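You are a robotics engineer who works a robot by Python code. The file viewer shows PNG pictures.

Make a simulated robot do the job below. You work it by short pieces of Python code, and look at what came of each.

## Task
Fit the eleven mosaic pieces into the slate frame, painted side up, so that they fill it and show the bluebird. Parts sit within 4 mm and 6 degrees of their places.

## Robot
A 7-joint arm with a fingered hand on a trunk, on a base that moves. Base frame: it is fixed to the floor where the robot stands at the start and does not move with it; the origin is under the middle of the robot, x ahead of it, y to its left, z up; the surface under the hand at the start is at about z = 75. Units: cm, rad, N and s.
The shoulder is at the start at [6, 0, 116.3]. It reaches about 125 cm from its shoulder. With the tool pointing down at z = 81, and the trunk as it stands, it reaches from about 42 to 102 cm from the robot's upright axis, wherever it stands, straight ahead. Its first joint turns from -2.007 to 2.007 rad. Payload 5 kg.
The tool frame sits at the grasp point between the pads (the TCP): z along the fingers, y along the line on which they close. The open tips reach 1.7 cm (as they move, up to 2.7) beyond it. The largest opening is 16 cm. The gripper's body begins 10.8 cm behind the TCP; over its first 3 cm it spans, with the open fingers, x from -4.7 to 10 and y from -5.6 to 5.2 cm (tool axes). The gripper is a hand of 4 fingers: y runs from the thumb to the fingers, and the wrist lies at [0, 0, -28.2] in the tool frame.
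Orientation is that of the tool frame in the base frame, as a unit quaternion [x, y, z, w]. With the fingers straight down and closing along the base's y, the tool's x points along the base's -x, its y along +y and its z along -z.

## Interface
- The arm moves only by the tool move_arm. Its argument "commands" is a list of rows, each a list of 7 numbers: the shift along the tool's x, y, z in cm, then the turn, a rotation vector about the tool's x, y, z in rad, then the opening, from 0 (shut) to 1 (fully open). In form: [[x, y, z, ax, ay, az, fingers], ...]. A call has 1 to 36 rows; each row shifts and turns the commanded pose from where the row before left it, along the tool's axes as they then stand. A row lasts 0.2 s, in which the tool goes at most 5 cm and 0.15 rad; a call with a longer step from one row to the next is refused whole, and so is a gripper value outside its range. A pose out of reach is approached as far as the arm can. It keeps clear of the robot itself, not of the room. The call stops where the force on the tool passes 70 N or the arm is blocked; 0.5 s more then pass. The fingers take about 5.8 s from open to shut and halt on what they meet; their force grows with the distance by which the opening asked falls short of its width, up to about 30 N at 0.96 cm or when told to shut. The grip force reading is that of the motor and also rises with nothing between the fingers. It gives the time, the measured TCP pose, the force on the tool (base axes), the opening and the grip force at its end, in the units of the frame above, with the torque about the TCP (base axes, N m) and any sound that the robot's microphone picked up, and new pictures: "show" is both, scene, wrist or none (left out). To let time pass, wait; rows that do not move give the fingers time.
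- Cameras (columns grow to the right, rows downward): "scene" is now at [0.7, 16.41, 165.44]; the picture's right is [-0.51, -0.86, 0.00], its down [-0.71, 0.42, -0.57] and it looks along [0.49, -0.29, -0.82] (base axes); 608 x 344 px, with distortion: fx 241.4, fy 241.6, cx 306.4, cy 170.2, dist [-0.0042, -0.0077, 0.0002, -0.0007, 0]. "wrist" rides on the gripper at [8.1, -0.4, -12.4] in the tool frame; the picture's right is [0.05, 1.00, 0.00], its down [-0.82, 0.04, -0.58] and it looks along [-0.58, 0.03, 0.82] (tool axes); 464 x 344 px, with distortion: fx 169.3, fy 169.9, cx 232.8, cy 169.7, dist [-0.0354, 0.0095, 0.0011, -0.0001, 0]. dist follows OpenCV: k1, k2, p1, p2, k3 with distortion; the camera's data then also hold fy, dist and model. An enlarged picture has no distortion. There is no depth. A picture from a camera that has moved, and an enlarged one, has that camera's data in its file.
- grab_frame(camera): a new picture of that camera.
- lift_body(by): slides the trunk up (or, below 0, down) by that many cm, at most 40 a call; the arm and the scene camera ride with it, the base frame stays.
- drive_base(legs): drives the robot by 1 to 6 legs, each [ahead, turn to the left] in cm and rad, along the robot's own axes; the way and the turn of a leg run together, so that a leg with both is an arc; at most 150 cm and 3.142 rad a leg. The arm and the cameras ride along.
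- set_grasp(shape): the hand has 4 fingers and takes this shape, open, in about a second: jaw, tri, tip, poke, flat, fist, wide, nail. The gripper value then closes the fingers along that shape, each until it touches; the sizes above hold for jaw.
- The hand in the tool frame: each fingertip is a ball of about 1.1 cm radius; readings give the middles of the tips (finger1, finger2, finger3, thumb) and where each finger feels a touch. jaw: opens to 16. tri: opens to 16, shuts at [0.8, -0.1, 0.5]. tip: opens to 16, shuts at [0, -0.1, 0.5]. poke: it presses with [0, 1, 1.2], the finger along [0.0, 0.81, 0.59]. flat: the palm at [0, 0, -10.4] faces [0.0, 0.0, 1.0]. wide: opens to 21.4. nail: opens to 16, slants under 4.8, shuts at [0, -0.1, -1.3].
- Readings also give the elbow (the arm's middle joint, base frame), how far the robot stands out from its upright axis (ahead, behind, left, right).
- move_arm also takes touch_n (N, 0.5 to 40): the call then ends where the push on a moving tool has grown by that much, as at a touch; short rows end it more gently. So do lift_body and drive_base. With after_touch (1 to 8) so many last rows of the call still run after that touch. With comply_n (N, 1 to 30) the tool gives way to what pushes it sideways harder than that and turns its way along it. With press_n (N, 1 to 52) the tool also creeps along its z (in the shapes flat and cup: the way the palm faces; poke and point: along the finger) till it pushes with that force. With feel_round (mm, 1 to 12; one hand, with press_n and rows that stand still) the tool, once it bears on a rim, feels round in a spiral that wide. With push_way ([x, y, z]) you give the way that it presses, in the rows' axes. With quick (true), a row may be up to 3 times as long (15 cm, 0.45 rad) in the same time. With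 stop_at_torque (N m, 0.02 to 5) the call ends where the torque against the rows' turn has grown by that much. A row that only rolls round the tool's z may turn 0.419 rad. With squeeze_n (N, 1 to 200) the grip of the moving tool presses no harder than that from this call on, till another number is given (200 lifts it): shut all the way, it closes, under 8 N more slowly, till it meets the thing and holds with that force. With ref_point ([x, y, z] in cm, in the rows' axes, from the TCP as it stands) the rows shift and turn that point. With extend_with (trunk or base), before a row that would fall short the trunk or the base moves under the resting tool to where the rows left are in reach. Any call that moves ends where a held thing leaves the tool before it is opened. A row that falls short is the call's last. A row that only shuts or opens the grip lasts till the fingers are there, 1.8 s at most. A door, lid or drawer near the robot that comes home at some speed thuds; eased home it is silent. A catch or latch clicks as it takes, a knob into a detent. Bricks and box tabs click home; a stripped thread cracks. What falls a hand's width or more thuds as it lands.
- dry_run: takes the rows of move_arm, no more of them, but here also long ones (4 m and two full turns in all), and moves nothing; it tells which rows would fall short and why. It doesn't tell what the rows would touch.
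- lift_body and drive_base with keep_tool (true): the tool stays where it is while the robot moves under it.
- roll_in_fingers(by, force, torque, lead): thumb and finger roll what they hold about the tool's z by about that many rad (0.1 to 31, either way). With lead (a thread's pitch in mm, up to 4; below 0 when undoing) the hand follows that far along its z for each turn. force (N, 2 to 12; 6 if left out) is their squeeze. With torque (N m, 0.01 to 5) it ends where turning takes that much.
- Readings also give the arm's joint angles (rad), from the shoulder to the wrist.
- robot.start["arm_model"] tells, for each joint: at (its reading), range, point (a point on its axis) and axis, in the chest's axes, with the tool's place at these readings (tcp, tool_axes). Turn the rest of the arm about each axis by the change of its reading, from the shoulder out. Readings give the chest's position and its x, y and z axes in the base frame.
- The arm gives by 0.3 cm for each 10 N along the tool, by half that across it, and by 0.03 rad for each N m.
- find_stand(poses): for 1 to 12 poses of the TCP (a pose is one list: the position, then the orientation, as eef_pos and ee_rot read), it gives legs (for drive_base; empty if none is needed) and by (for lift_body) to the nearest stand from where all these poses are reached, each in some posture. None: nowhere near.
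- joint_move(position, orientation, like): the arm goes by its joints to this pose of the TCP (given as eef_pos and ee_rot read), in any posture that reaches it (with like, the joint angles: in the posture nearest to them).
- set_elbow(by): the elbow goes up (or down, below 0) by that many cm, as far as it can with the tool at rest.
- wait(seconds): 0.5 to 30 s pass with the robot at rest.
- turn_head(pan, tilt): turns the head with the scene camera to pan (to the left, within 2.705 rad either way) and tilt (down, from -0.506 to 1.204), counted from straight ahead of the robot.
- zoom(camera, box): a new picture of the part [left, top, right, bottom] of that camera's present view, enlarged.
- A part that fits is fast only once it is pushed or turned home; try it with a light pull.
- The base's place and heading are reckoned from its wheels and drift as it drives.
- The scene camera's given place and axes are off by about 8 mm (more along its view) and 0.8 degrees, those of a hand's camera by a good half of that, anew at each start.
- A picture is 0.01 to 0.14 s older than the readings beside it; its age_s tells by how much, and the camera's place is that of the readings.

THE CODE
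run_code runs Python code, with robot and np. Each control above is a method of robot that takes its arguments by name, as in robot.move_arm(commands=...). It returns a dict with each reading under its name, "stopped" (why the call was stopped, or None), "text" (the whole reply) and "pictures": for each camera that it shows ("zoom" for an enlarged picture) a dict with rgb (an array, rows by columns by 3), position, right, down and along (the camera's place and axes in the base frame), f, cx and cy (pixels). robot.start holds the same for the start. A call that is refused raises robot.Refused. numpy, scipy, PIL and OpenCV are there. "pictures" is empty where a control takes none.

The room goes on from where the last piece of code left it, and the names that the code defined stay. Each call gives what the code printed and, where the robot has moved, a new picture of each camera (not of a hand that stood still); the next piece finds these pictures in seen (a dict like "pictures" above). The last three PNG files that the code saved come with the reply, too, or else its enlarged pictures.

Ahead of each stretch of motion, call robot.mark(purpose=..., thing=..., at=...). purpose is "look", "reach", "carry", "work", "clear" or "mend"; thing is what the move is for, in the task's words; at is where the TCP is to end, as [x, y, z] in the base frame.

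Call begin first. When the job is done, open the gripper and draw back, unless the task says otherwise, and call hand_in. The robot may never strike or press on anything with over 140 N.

Request:
begin()

```text
The code runs in /workdir/runs/start0.
clock: 0.0
eef_pos: [63.79, -2.88, 98.45]
ee_rot: [-0.001, 1.0, -0.001, 0.0]
contact_force: [0.0, 0.4, -0.1]
torque: [0.02, 0.01, -0.02]
gripper_width: 15.99
finger_force: 0.0
shape: jaw
fingertips: [[3.03, 9.0, 0.65], [0.04, 9.03, 0.65], [-3.0, 9.02, 0.68], [-0.01, -9.09, 0.31]]
joint angles: [0.391, 0.475, 0.417, 2.012, -0.286, 0.71, -1.365]
elbow: [30.91, -8.4, 158.76]
trunk travel left (down, up): [-51.8, 47.2]
robot x, y, heading: [-0.03, -0.18, 0.004]
stands out: [70.0, 31.0, 35.0, 35.0]
chest position: [-0.05, -0.06, 116.28]
chest axes: [[1.0, 0.0, -0.0001], [0.0, 1.0, 0.0], [0.0001, 0.0, 1.0]]
head pan, tilt: [-0.531, 0.97]
at 0 s; pictures: scene, wrist
```

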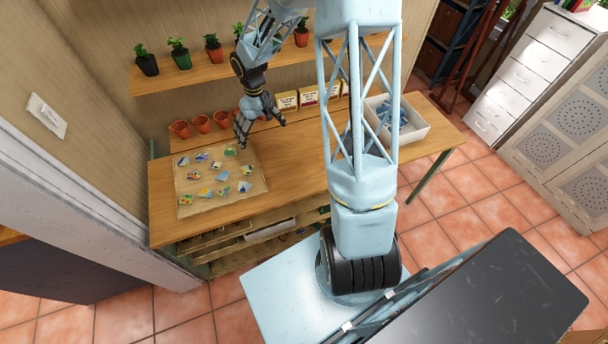

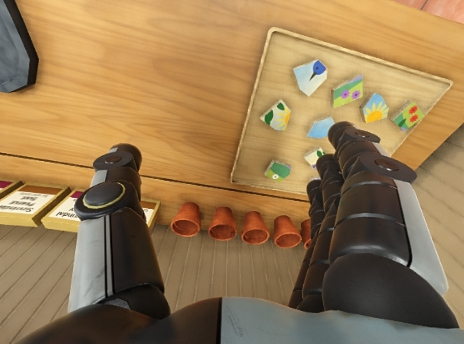

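```python
from PIL import Image
print(robot.start.keys())
print(robot.start['arm_model'])
for k,v in robot.start['pictures'].items():
    print(k,{a:b for a,b in v.items() if a!='rgb'})
z=robot.zoom(camera='scene',box=[165,130,285,220])
print(z['text'])
p=z['pictures']['zoom']; print({a:b for a,b in p.items() if a!='rgb'}, p['rgb'].shape)
z2=robot.zoom(camera='wrist',box=[232,20,464,192])
z3=robot.zoom(camera='scene',box=[300,70,480,180])
```

```text
dict_keys(['stopped', 'text', 'clock', 'eef_pos', 'ee_rot', 'contact_force', 'torque', 'gripper_width', 'finger_force', 'shape', 'fingertips', 'joint angles', 'elbow', 'trunk travel left (down, up)', 'robot x, y, heading', 'stands out', 'chest position', 'chest axes', 'head pan, tilt', 'pictures', 'arm_model'])
{'at': [0.39026, 0.4749, 0.41713, 2.01254, -0.28693, 0.71035, -1.36572], 'range': [[-1.95477, 1.95477], [-0.31416, 2.70526], [-2.56563, 2.56563], [0.03491, 2.56563], [-2.86234, 2.86234], [-2.00713, 2.00713], [-3.00197, 3.00197]], 'point': [[5.99, 0.0, -9.99], [5.99, 0.0, 0.01], [12.32, -2.61, 13.33], [31.01, -8.41, 42.6], [43.75, -7.0, 34.12], [63.75, -2.81, 10.37], [63.75, -2.81, 3.37]], 'axis': [[0.0001, 0.0, -1.0], [0.3805, 0.9248, 0.0001], [0.4228, -0.174, 0.8894], [0.0145, 0.9826, 0.1853], [0.6384, 0.1335, -0.758], [-0.2039, 0.979, 0.0007], [0.0001, 0.0008, -1.0]], 'slides': [False, False, False, False, False, False, False], 'tcp': [63.76, -2.79, -17.8], 'tool_axes': [[-1.0, -0.0002, -0.0001], [-0.0002, 1.0, 0.0008], [0.0001, 0.0008, -1.0]]}
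scene {'position': array([  0.7 ,  16.41, 165.44]), 'right': array([-5.054e-01, -8.629e-01,  1.000e-04]), 'down': array([-0.7118,  0.4168, -0.5654]), 'along': array([ 0.4878, -0.2858, -0.8248]), 'f': 241.4, 'cx': 306.4, 'cy': 170.2, 'fy': 241.6, 'dist': array([-0.0042, -0.0077,  0.0002, -0.0007,  0.    ]), 'model': 'radial', 'age_s': 0.104}
wrist {'position': array([ 55.76,  -3.15, 110.94]), 'right': array([-0.0511,  0.9987,  0.001 ]), 'down': array([0.8152, 0.0412, 0.5776]), 'along': array([ 0.5768,  0.0304, -0.8163]), 'f': 169.3, 'cx': 232.8, 'cy': 169.7, 'fy': 169.9, 'dist': array([-0.0354,  0.0095,  0.0011, -0.0001,  0.    ]), 'model': 'radial', 'age_s': 0.113}
3.84 times; it has an f, cx and cy of its own
{'position': array([  0.7 ,  16.41, 165.44]), 'right': array([-5.054e-01, -8.629e-01,  1.000e-04]), 'down': array([-0.7118,  0.4168, -0.5654]), 'along': array([ 0.4878, -0.2858, -0.8248]), 'f': 926.2, 'cx': 616.5, 'cy': 154.3, 'age_s': 0.104} (346, 608, 3)
at 0 s; pictures: 002_zoom.png, 003_zoom.png, 004_zoom.png
```

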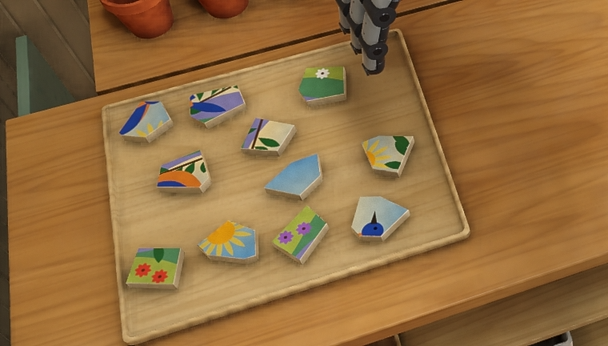

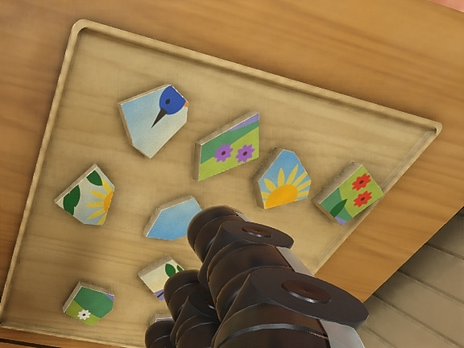

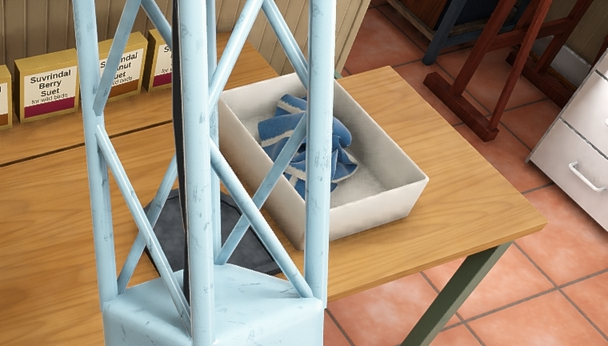

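```python
import cv2, pickle, os
from scipy.spatial.transform import Rotation as Rot
def ray(p,uv):
    uv=np.atleast_2d(np.array(uv,float))
    if 'dist' in p and p['dist'] is not None:
        K=np.array([[p['f'],0,p['cx']],[0,p.get('fy',p['f']),p['cy']],[0,0,1]])
        n=cv2.undistortPoints(uv.reshape(-1,1,2),K,np.array(p['dist'],float)).reshape(-1,2)
    else:
        n=np.c_[(uv[:,0]-p['cx'])/p['f'],(uv[:,1]-p['cy'])/p.get('fy',p['f'])]
    return n[:,:1]*p['right']+n[:,1:]*p['down']+p['along']
def bp(p,uv,z):
    d=ray(p,uv); t=(z-p['position'][2])/d[:,2]
    return p['position']+d*t[:,None]
def proj(p,X):
    X=np.atleast_2d(np.array(X,float))-p['position']
    x=X@p['right'];y=X@p['down'];z=X@p['along']
    x=x/z;y=y/z
    if 'dist' in p and p['dist'] is not None:
        k1,k2,p1,p2,k3=p['dist'];r2=x*x+y*y;s=1+k1*r2+k2*r2*r2+k3*r2**3
        x,y=x*s+2*p1*x*y+p2*(r2+2*x*x),y*s+p1*(r2+2*y*y)+2*p2*x*y
    return np.c_[x*p['f']+p['cx'],y*p.get('fy',p['f'])+p['cy']]
def ortho(p,x0,x1,y0,y1,z,res=20):
    # top view: up = +x, left = +y
    xs=x1-(np.arange(int((x1-x0)*res))+.5)/res; ys=y1-(np.arange(int((y1-y0)*res))+.5)/res
    XX,YY=np.meshgrid(xs,ys,indexing='ij')
    uv=proj(p,np.c_[XX.ravel(),YY.ravel(),np.full(XX.size,z)]).astype(np.float32)
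    return cv2.remap(p['rgb'],uv[:,0].reshape(XX.shape),uv[:,1].reshape(XX.shape),cv2.INTER_CUBIC)
def save(n,im): Image.fromarray(im).save(n)
S0=robot.start['pictures']['scene'];W0=robot.start['pictures']['wrist']
Zs=z['pictures']['zoom'];Zw=z2['pictures']['zoom'];Zf=z3['pictures']['zoom']
print(bp(Zs,[[104,105],[400,30],[468,235],[125,343]],76))
print(bp(Zf,[[150,255],[175,192],[230,195],[287,255],[275,277]],76))
print(bp(W0,[[37,60],[35,82],[10,93],[12,5]],76))
print(bp(Zw,[[78,20],[442,125],[0,322]],76))
a=robot.zoom(camera='wrist',box=[0,0,140,104])
b=robot.zoom(camera='scene',box=[165,138,266,195])
c=robot.zoom(camera='scene',box=[165,160,266,217])
```

```text
[[91.3310817  35.48372118 76.        ]
 [84.46986848 -0.31291407 76.        ]
 [52.55951364  5.0383204  76.        ]
 [58.83110734 40.86458091 76.        ]]
[[ 54.72007393 -34.54028147  76.        ]
 [ 63.42641955 -45.58022845  76.        ]
 [ 58.39889791 -52.85656382  76.        ]
 [ 44.18060356 -52.53829575  76.        ]
 [ 41.84865516 -48.1979849   76.        ]]
[[ 58.40569658 -37.74452069  76.        ]
 [ 62.00404316 -40.31881995  76.        ]
 [ 64.2235209  -46.4195551   76.        ]
 [ 51.5203446  -36.93658339  76.        ]]
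[[52.14020043  2.93164351 76.        ]
 [57.89343951 38.81879029 76.        ]
 [83.92692427 -1.87618088 76.        ]]
at 0 s; pictures: 005_zoom.png, 006_zoom.png, 007_zoom.png
```

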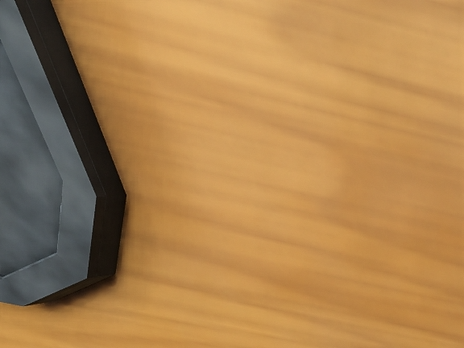

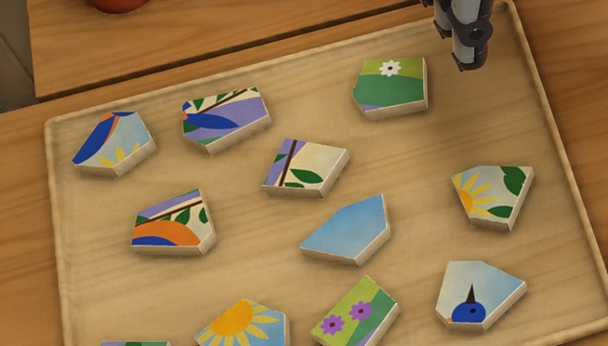

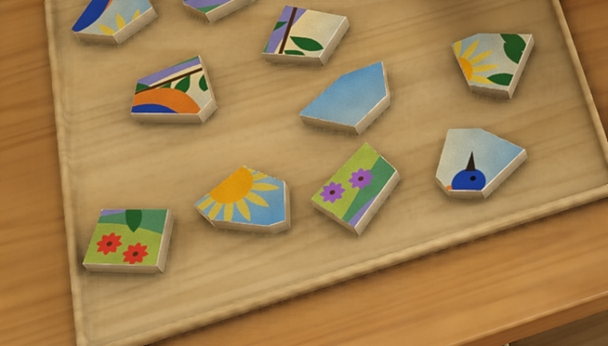

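```python
Zb=b['pictures']['zoom'];Zc=c['pictures']['zoom'];Za=a['pictures']['zoom']
ob=ortho(Zb,54,92,0,40,76.5,28);oc=ortho(Zc,54,92,0,40,76.5,28)
o=ob.copy();o[28*19:]=oc[28*19:]
save('o1.png',o)
save('o2.png',ortho(Zw,54,92,0,40,76.5,28))
```

```text
at 0 s; pictures: o1.png, o2.png
```

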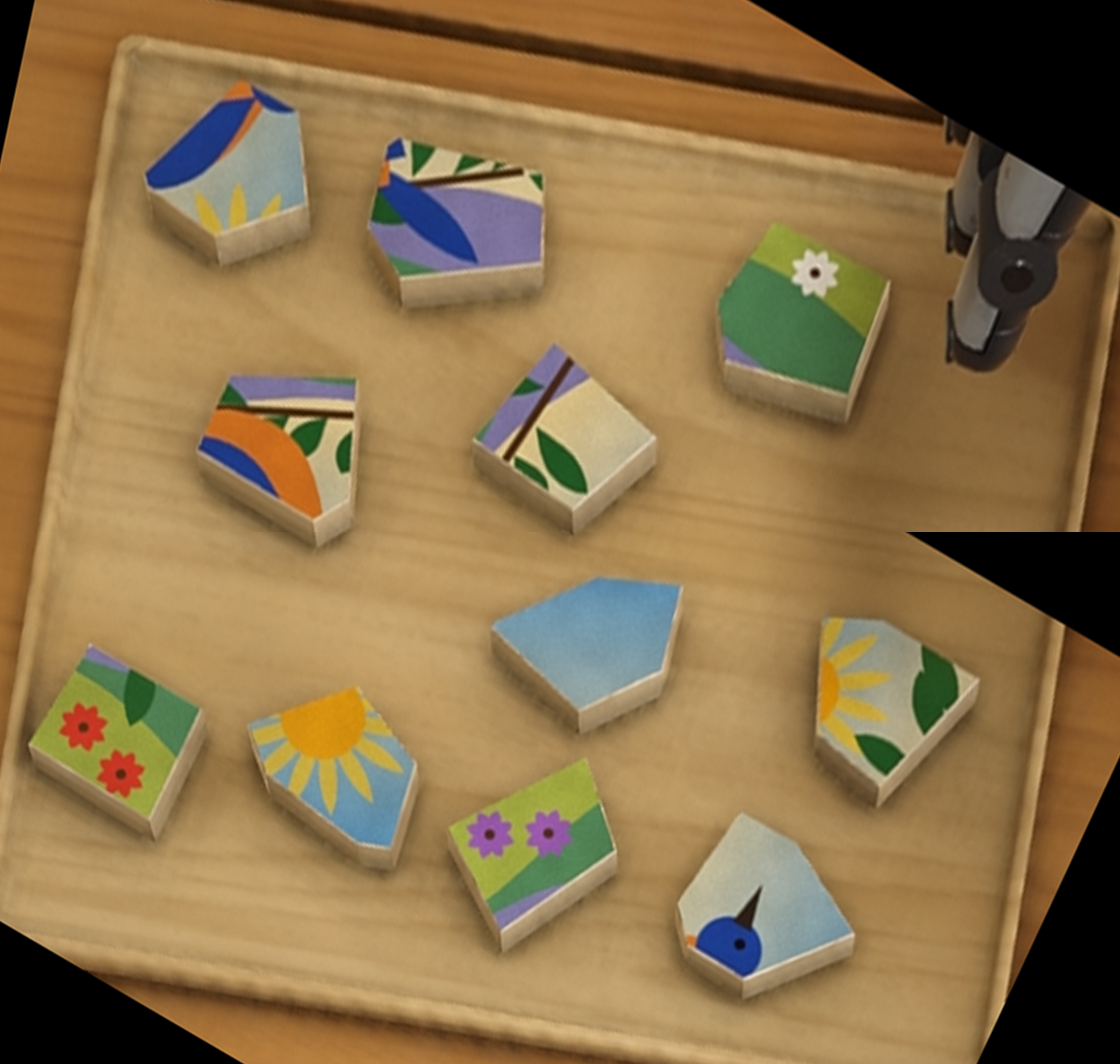

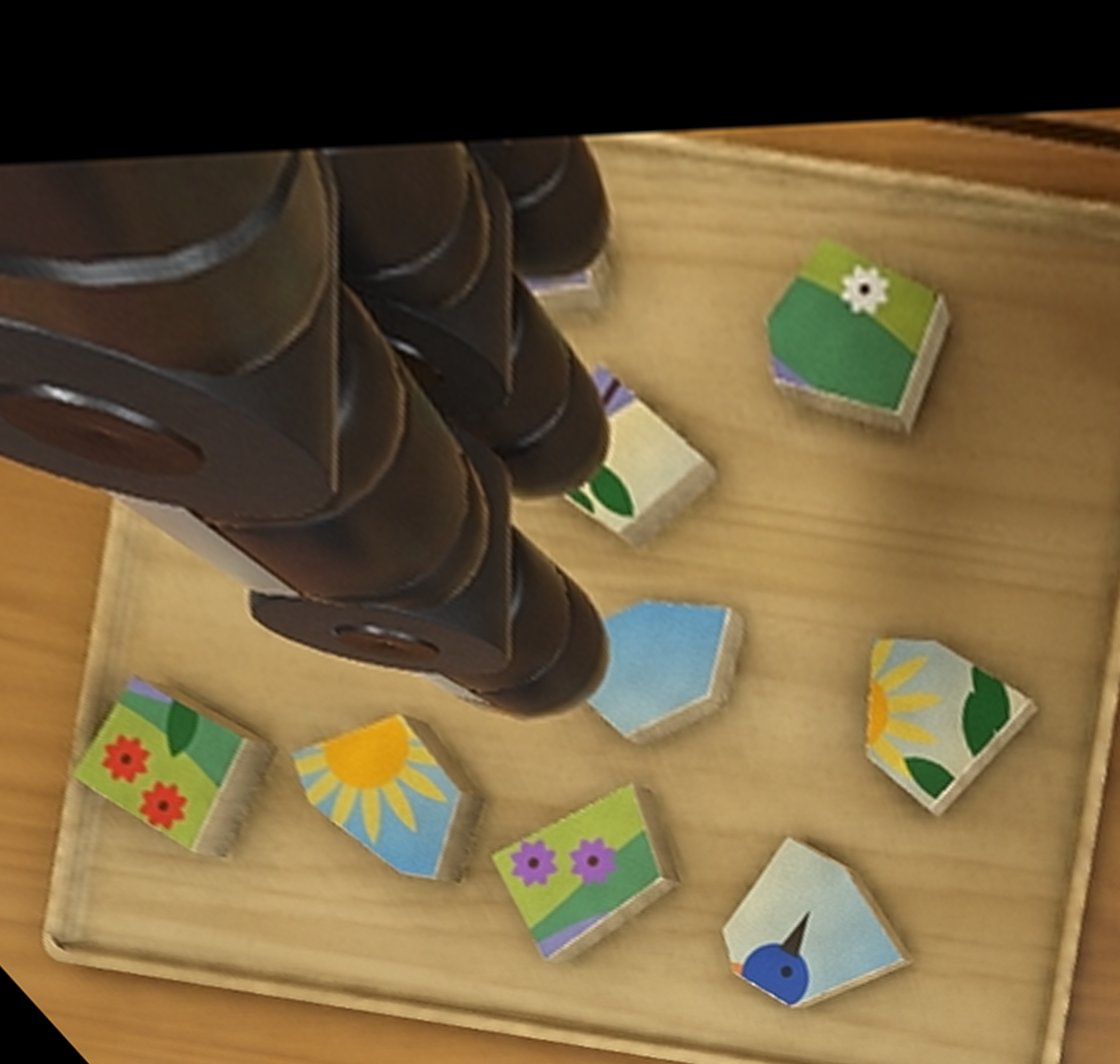

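```python
PX={'A':[(146,178),(243,80),(297,110),(305,204),(218,232)],
'B':[(388,140),(401,137),(544,173),(543,257),(398,277),(370,225)],
'C':[(776,222),(889,281),(848,392),(724,362),(717,303)],
'D':[(231,376),(356,379),(353,498),(315,518),(197,449)],
'E':[(556,343),(655,437),(573,504),(473,438)],
'F':[(492,627),(598,577),(682,586),(664,671),(580,708)],
'G':[(823,619),(883,620),(978,680),(879,781),(816,730)],
'H':[(91,645),(203,709),(151,820),(29,744)],
'I':[(248,726),(358,686),(417,762),(390,848),(358,845),(268,781)],
'J':[(448,829),(586,758),(615,851),(501,932)],
'K':[(742,813),(796,840),(853,932),(744,980),(684,947),(677,905)]}
P0={k:np.array([(92-(v+.5)/28,40-(u+.5)/28) for u,v in p]) for k,p in PX.items()}
def area(P): return 0.5*np.sum(P[:,0]*np.roll(P[:,1],-1)-P[:,1]*np.roll(P[:,0],-1))
def cent(P):
    Q=np.roll(P,-1,0);c=P[:,0]*Q[:,1]-P[:,1]*Q[:,0]
    return ((P+Q)*c[:,None]).sum(0)/(3*c.sum())
ZP={}
tiles=[]
for k,P in P0.items():
    c_=cent(P);uv=proj(S0,[*c_,76.5])[0]
    box=[int(uv[0]-50),int(uv[1]-28),int(uv[0]-50)+101,int(uv[1]-28)+57]
    ps=[robot.zoom(camera='scene',box=box)['pictures']['zoom'] for i in range(3)]
    p=dict(ps[0]);p['rgb']=np.mean([q['rgb'] for q in ps],0).astype(np.uint8)
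    ZP[k]=p
    t=ortho(p,c_[0]-4.5,c_[0]+4.5,c_[1]-4.5,c_[1]+4.5,76.5,44).copy()
    for i,q in enumerate(P):
        u=int((c_[1]+4.5-q[1])*44);v=int((c_[0]+4.5-q[0])*44)
        cv2.circle(t,(u,v),2,(255,0,0),-1);cv2.putText(t,f'{k}{i}',(u+4,v-4),0,0.5,(0,0,0),1)
    tiles.append(t)
    E=np.roll(P,-1,0)-P;L=np.linalg.norm(E,axis=1);an=np.degrees(np.arctan2(E[:,1],E[:,0]))
    print(k,c_.round(1),'area',round(area(P),1),'L',L.round(2),'ang',(180+((an-np.roll(an,1)+180)%360-180)).round(0))
tiles.append(tiles[0]*0)
save('t.png',np.vstack([np.hstack(tiles[i*4:i*4+4]) for i in range(3)]))
print(sum(area(P) for P in P0.values()))
```

```text
A [86.2 31.5] area -18.9 L [4.92 2.21 3.37 3.26 3.21] ang [ 82. 106. 124. 103. 125.]
B [84.5 23.7] area -23.9 L [0.48 5.27 3.   5.23 2.11 3.1 ] ang [115. 153. 103.  99. 110. 140.]
C [80.9 11.4] area -24.2 L [4.55 4.23 4.56 2.12 3.58] ang [ 98.  97.  97. 110. 137.]
D [76.4 29.7] area -21.0 L [4.47 4.25 1.53 4.88 2.88] ang [114.  90. 119. 122.  95.]
E [76.7 19.9] area -18.7 L [4.88 3.78 4.28 4.51] ang [ 88.  83. 107.  82.]
F [69.3 18.6] area -19.5 L [4.19 3.02 3.1  3.28 4.27] ang [ 68. 149.  84. 126. 114.]
G [67.3  8.5] area -20.8 L [2.14 4.01 5.05 2.89 3.97] ang [ 93. 149.  78.  95. 125.]
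H [65.9 35.8] area -20.8 L [4.61 4.38 5.13 4.17] ang [92. 95. 83. 90.]
I [64.7 27.9] area -21.3 L [4.18 3.44 3.22 1.15 3.94 2.09] ang [ 90. 108. 125. 102. 150. 145.]
J [61.9 20.9] area -19.7 L [5.54 3.48 4.99 4.14] ang [ 90.  80. 108.  82.]
K [59.7 12.9] area -22.4 L [2.16 3.87 4.25 2.45 1.52 4.02] ang [ 99. 148.  82. 127. 128. 135.]
Traceback (most recent call last):
  File "code4", line 34, in <module>
    save('t.png',np.vstack([np.hstack(tiles[i*4:i*4+4]) for i in range(3)]))
                            ~~~~~~~~~^^^^^^^^^^^^^^^^^^
ValueError: all the input array dimensions except for the concatenation axis must match exactly, but along dimension 0, the array at index 0 has size 396 and the array at index 1 has size 395
at 0 s; pictures: 038_zoom.png, 039_zoom.png, 040_zoom.png
```

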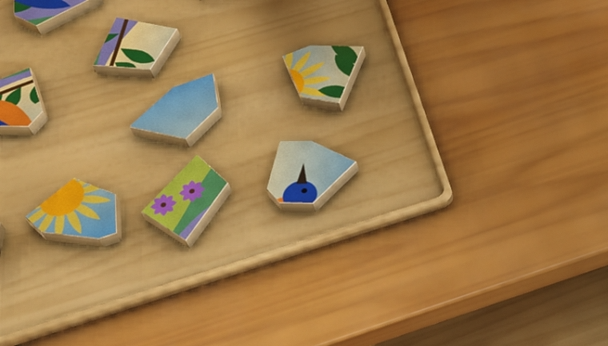

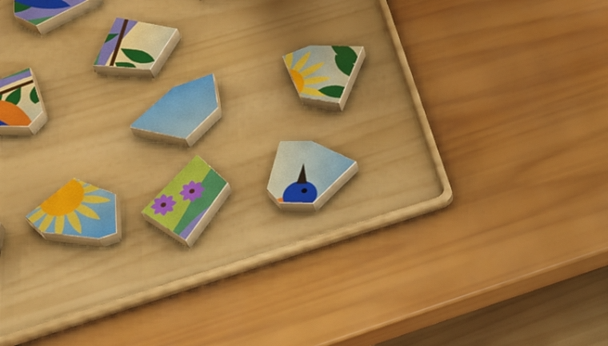

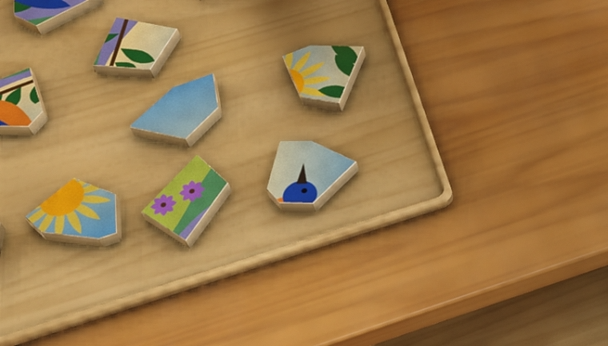

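```python
def ortho(p,x0,x1,y0,y1,z,res=20):
    xs=x1-(np.arange(int(round((x1-x0)*res)))+.5)/res; ys=y1-(np.arange(int(round((y1-y0)*res)))+.5)/res
    XX,YY=np.meshgrid(xs,ys,indexing='ij')
    uv=proj(p,np.c_[XX.ravel(),YY.ravel(),np.full(XX.size,z)]).astype(np.float32)
    return cv2.remap(p['rgb'],uv[:,0].reshape(XX.shape),uv[:,1].reshape(XX.shape),cv2.INTER_CUBIC)
tiles=[t[:395,:395] for t in tiles]
save('t.png',np.vstack([np.hstack(tiles[i*4:i*4+4]) for i in range(3)]))
```

```text
at 0 s; pictures: t.png
```

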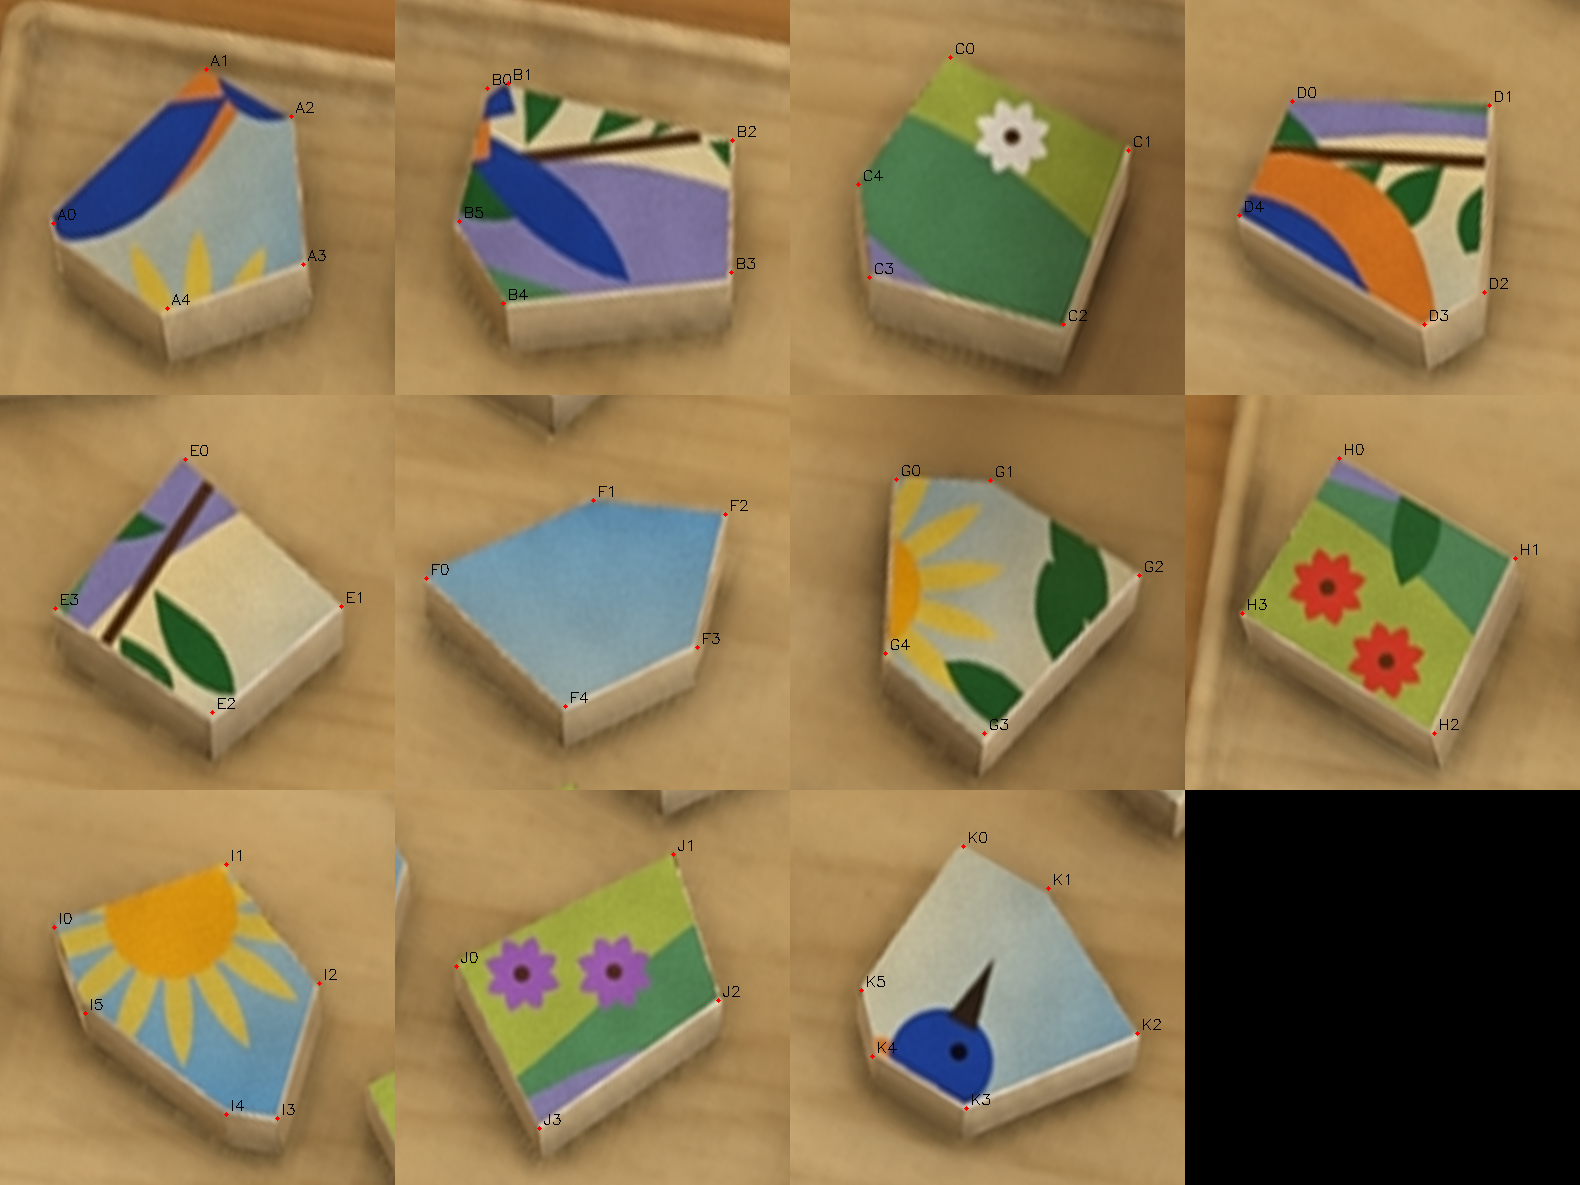

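```python
from scipy.optimize import least_squares
def R2(a): return np.array([[np.cos(a),-np.sin(a)],[np.sin(a),np.cos(a)]])
M=[('A',0,'D',3),('A',1,'K',3),('A',2,'F',3),('A',3,'I',1),('A',4,'G',3),('B',1,'G',2),('B',3,'J',2),('B',4,'C',3),('B',5,'D',4),('C',1,'H',1),('C',2,'D',0),('C',4,'J',1),('D',1,'E',2),('D',2,'K',4),('E',1,'K',5),('E',3,'H',0),('F',2,'I',2),('F',4,'K',2),('G',4,'I',0)]
names=list(P0)
C0={k:cent(P0[k]) for k in names};L0={k:P0[k]-C0[k] for k in names}
def tf(P,q): return P@R2(q[2]).T+np.array(q[:2])
def edge(P,i): return P[i],P[(i+1)%len(P)]
pose={}
e=L0['C'][1]-L0['C'][0]; pose['C']=np.array([0,0,np.pi/2-np.arctan2(e[1],e[0])])
while len(pose)<11:
    for a_,i,b_,j in M+[(m[2],m[3],m[0],m[1]) for m in M]:
        if a_ in pose and b_ not in pose:
            p,q=edge(tf(L0[a_],pose[a_]),i);r,s=edge(L0[b_],j)
            an=np.arctan2(*(p-q)[::-1])-np.arctan2(*(s-r)[::-1])
            pose[b_]=np.r_[(p+q)/2-R2(an)@(r+s)/2,an]
def res(x,g):
    ps={k:x[3*i:3*i+3] for i,k in enumerate(names)};r_=[]
    for a_,i,b_,j in M:
        p,q=edge(tf(L0[a_],ps[a_]),i);r,s=edge(tf(L0[b_],ps[b_]),j)
        t=(q-p)/np.linalg.norm(q-p);n=np.array([-t[1],t[0]])
        r_+=[(r-p)@n-g,(s-p)@n-g,0.3*((r+s-p-q)/2)@t]
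    return np.r_[r_,ps['C']-pose['C']]
for g in [0,0.1,0.3,0.2]:
    s=least_squares(res,np.concatenate([pose[k] for k in names]),args=(g,));print(g,s.cost)
lay={k:s.x[3*i:3*i+3] for i,k in enumerate(names)}
res_=50;x1,y1=17,10
im=np.zeros((21*res_,20*res_,3),np.uint8)+60
xs=x1-(np.arange(im.shape[0])+.5)/res_;ys=y1-(np.arange(im.shape[1])+.5)/res_
XX,YY=np.meshgrid(xs,ys,indexing='ij');G=np.c_[XX.ravel(),YY.ravel()]
for k in names:
    P=tf(L0[k],lay[k]);m=np.zeros(im.shape[:2],np.uint8)
    cv2.fillPoly(m,[np.int32(np.c_[(y1-P[:,1])*res_,(x1-P[:,0])*res_])],1)
    W=(G-lay[k][:2])@R2(lay[k][2])+C0[k]
    uv=proj(ZP[k],np.c_[W,np.full(len(W),76.5)]).astype(np.float32)
    t=cv2.remap(ZP[k]['rgb'],uv[:,0].reshape(XX.shape),uv[:,1].reshape(XX.shape),cv2.INTER_CUBIC)
    im[m>0]=t[m>0]
    cv2.putText(im,k,(int((y1-lay[k][1])*res_),int((x1-lay[k][0])*res_)),0,1,(0,0,0),2)
    print(k,lay[k][:2].round(2),round((np.degrees(lay[k][2])+180)%360-180))
save('lay.png',im)
d=robot.zoom(camera='scene',box=[320,110,421,167]);Zd=d['pictures']['zoom']
save('fr.png',np.hstack([ortho(Zd,38,68,-62,-30,76.3,22),ortho(Za,38,68,-62,-30,76.3,22)]))
```

```text
0 0.05080713041221321
0.1 0.048347046167370476
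0.3 0.04468655436132395
0.2 0.04630699060341351
A [ 8.66 -0.14] 119
B [ 3.62 -4.8 ] 3
C [0. 0.] -152
D [4.66 0.95] -165
E [3.97 5.56] 136
F [12.54  2.32] 8
G [ 8.03 -5.29] -57
H [-0.59  5.18] 33
I [12.3  -3.01] -170
J [-0.53 -5.39] 155
K [8.8  5.37] 121
at 0 s; pictures: lay.png, fr.png
```

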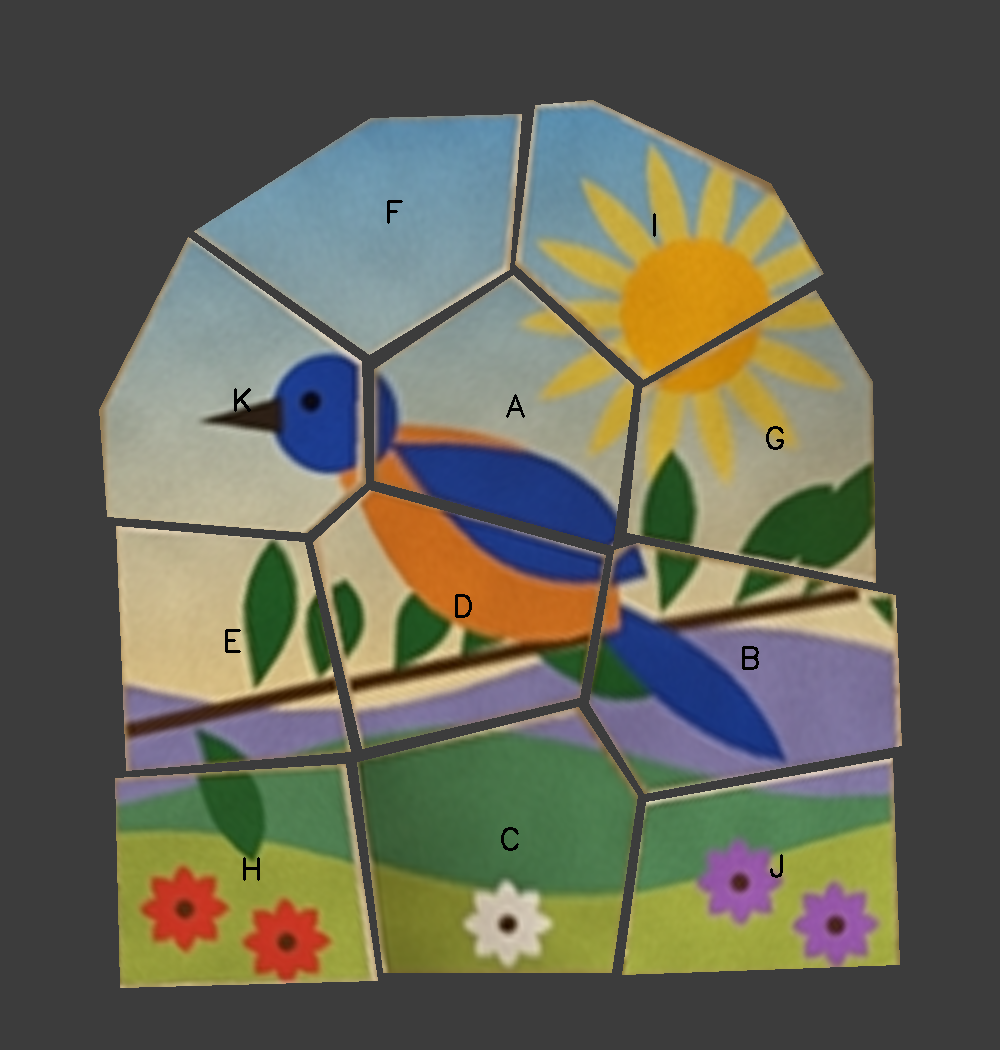

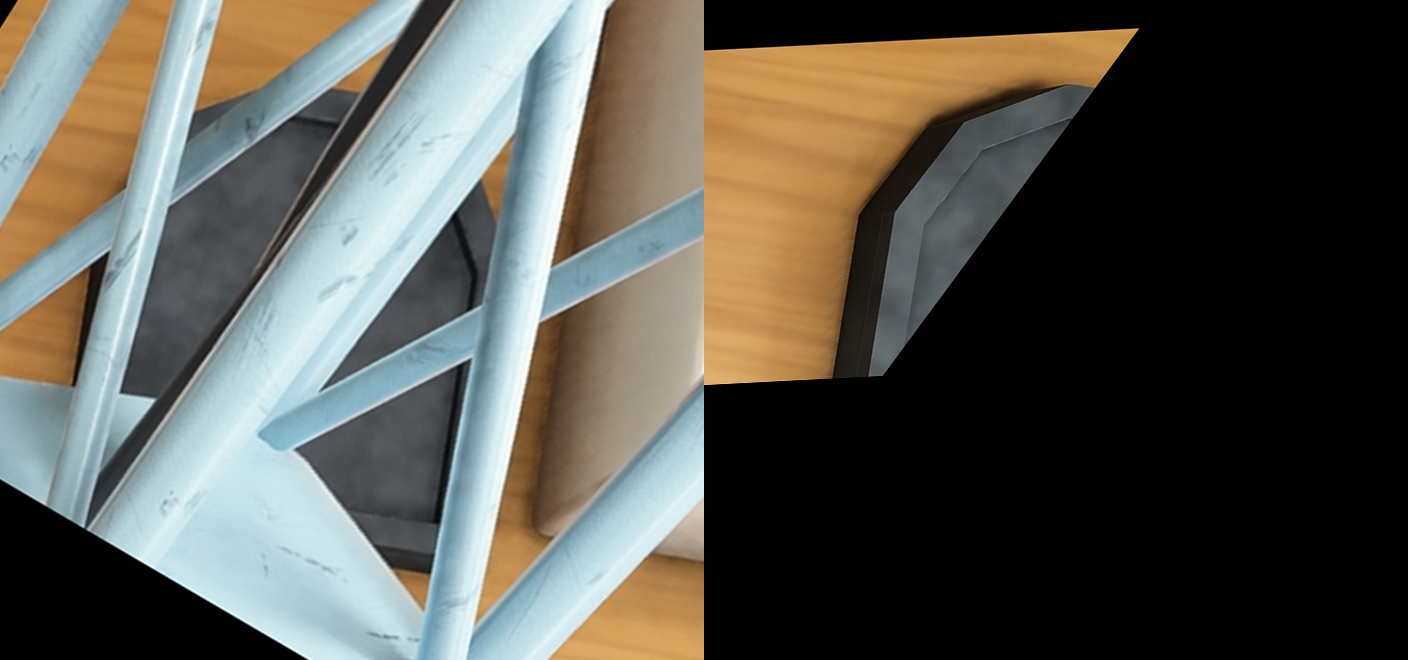

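```python
np.set_printoptions(suppress=True,precision=2,linewidth=160)
for zz in [95,100,105,110,115]: print('shelf',zz,bp(S0,[[128,95],[240,74],[127,64]],zz).round(1).tolist())
print('table',bp(S0,[[148,161],[150,248],[466,141],[419,90]],75))
print('low board',bp(S0,[[171,153],[168,126]],75))
for zz in [75,80,83,86]: print('bin',zz,bp(Zf,[[216,93],[300,217],[429,179],[300,250],[408,216]],zz).round(1).tolist())
e1=robot.zoom(camera='scene',box=[20,20,320,190])
e2=robot.zoom(camera='scene',box=[200,85,320,153])
e3=robot.zoom(camera='wrist',box=[60,130,180,220])
```

```text
shelf 95 [[118.7, 40.8, 95.0], [107.7, -8.8, 95.0], [145.5, 37.8, 95.0]]
shelf 100 [[110.4, 39.1, 100.0], [100.1, -7.0, 100.0], [135.2, 36.3, 100.0]]
shelf 105 [[102.0, 37.3, 105.0], [92.5, -5.2, 105.0], [124.9, 34.8, 105.0]]
shelf 110 [[93.6, 35.6, 110.0], [84.9, -3.4, 110.0], [114.6, 33.3, 110.0]]
shelf 115 [[85.2, 33.9, 115.0], [77.3, -1.6, 115.0], [104.4, 31.8, 115.0]]
table [[  96.1    46.31   75.  ]
 [  53.33   53.16   75.  ]
 [  29.23  -92.42   75.  ]
 [  70.08 -101.32   75.  ]]
low board [[ 95.5   35.88  75.  ]
 [114.62  33.11  75.  ]]
bin 75 [[80.4, -67.3, 75.0], [49.6, -60.3, 75.0], [45.2, -84.4, 75.0], [44.4, -55.7, 75.0], [41.0, -75.3, 75.0]]
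bin 80 [[76.0, -62.7, 80.0], [46.9, -56.0, 80.0], [42.7, -78.9, 80.0], [42.0, -51.7, 80.0], [38.8, -70.3, 80.0]]
bin 83 [[73.3, -59.9, 83.0], [45.3, -53.5, 83.0], [41.3, -75.5, 83.0], [40.5, -49.3, 83.0], [37.5, -67.2, 83.0]]
bin 86 [[70.7, -57.1, 86.0], [43.7, -51.0, 86.0], [39.8, -72.2, 86.0], [39.1, -46.9, 86.0], [36.1, -64.2, 86.0]]
at 0 s; pictures: 042_zoom.png, 043_zoom.png, 044_zoom.png
```

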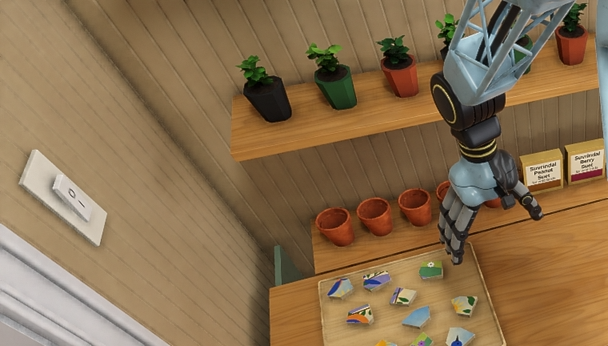

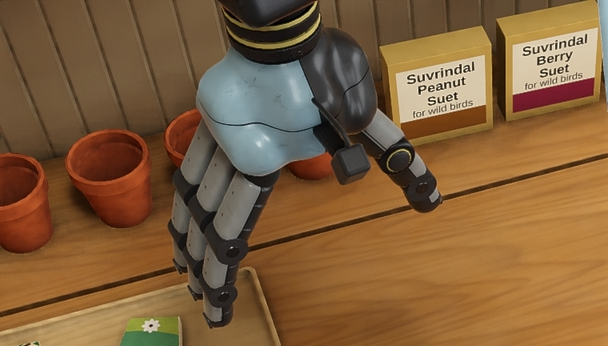

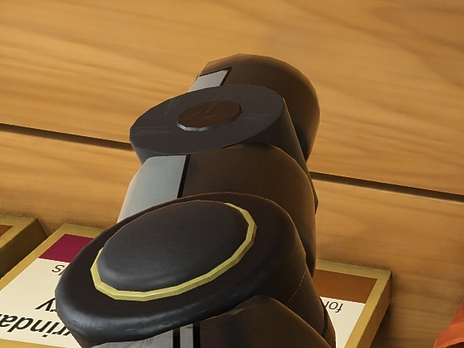

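```python
import time
def pano(cam,box=None,zf=3):
    W,H=(608,344) if cam=='scene' else (464,344)
    if box is None: box=[0,0,W,H]
    box=[max(0,box[0]),max(0,box[1]),min(W,box[2]),min(H,box[3])]
    w=int(np.ceil(W/zf));h=int(np.ceil(H/zf))
    def st(a,b,s,M_):
        if b-a<=s: return [int(np.clip((a+b-s)/2,0,M_-s))]
        n=int(np.ceil((b-a-s)/(s*0.88)))+1
        return [int(round(v)) for v in np.linspace(a,b-s,n)]
    ps=[robot.zoom(camera=cam,box=[u,v,u+w,v+h])['pictures']['zoom'] for v in st(box[1],box[3],h,H) for u in st(box[0],box[2],w,W)]
    if len(ps)==1: return dict(ps[0])
    f=max(p['f'] for p in ps)
    xa=min(-p['cx']/p['f'] for p in ps);xb=max((p['rgb'].shape[1]-1-p['cx'])/p['f'] for p in ps)
    ya=min(-p['cy']/p['f'] for p in ps);yb=max((p['rgb'].shape[0]-1-p['cy'])/p['f'] for p in ps)
    cx,cy=-xa*f,-ya*f;Wn,Hn=int((xb-xa)*f)+1,int((yb-ya)*f)+1
    acc=np.zeros((Hn,Wn,3),np.float32);wt=np.zeros((Hn,Wn),np.float32)
    for p in ps:
        s=f/p['f'];A=np.array([[s,0,cx-s*p['cx']],[0,s,cy-s*p['cy']]])
        hh,ww=p['rgb'].shape[:2]
        m=np.outer(np.clip(np.minimum(np.arange(hh),np.arange(hh)[::-1])-1,0,20),np.clip(np.minimum(np.arange(ww),np.arange(ww)[::-1])-1,0,20)).astype(np.float32)
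        mm=cv2.warpAffine(m,A,(Wn,Hn));acc+=cv2.warpAffine(p['rgb'].astype(np.float32),A,(Wn,Hn),flags=cv2.INTER_CUBIC,borderMode=cv2.BORDER_REPLICATE)*mm[...,None];wt+=mm
    o=dict(ps[0]);o.update(rgb=np.clip(acc/np.maximum(wt,1e-6)[...,None],0,255).astype(np.uint8),f=f,cx=cx,cy=cy)
    return o
t0=time.time()
VW=[]
last=robot.start
def wshot(tag,box=None,zf=3):
    p=pano('wrist',box,zf);p['tag']=tag;p['eef']=np.array(last['eef_pos']);p['rot']=np.array(last['ee_rot']);p['tips']=np.array(last['fingertips']);p['q']=last['joint angles'];VW.append(p);return p
p=wshot('start',[0,0,464,260],4)
print(time.time()-t0,p['rgb'].shape,p['f'],p['position'])
SA=pano('scene',[110,20,470,260],5)
save('w.png',p['rgb']);save('s.png',SA['rgb'])
print(time.time()-t0)
```

```text
6.511019945144653 (1071, 1903, 3) 671.7 [ 55.76  -3.15 110.94]
15.57465124130249
at 0 s; pictures: w.png, s.png
```

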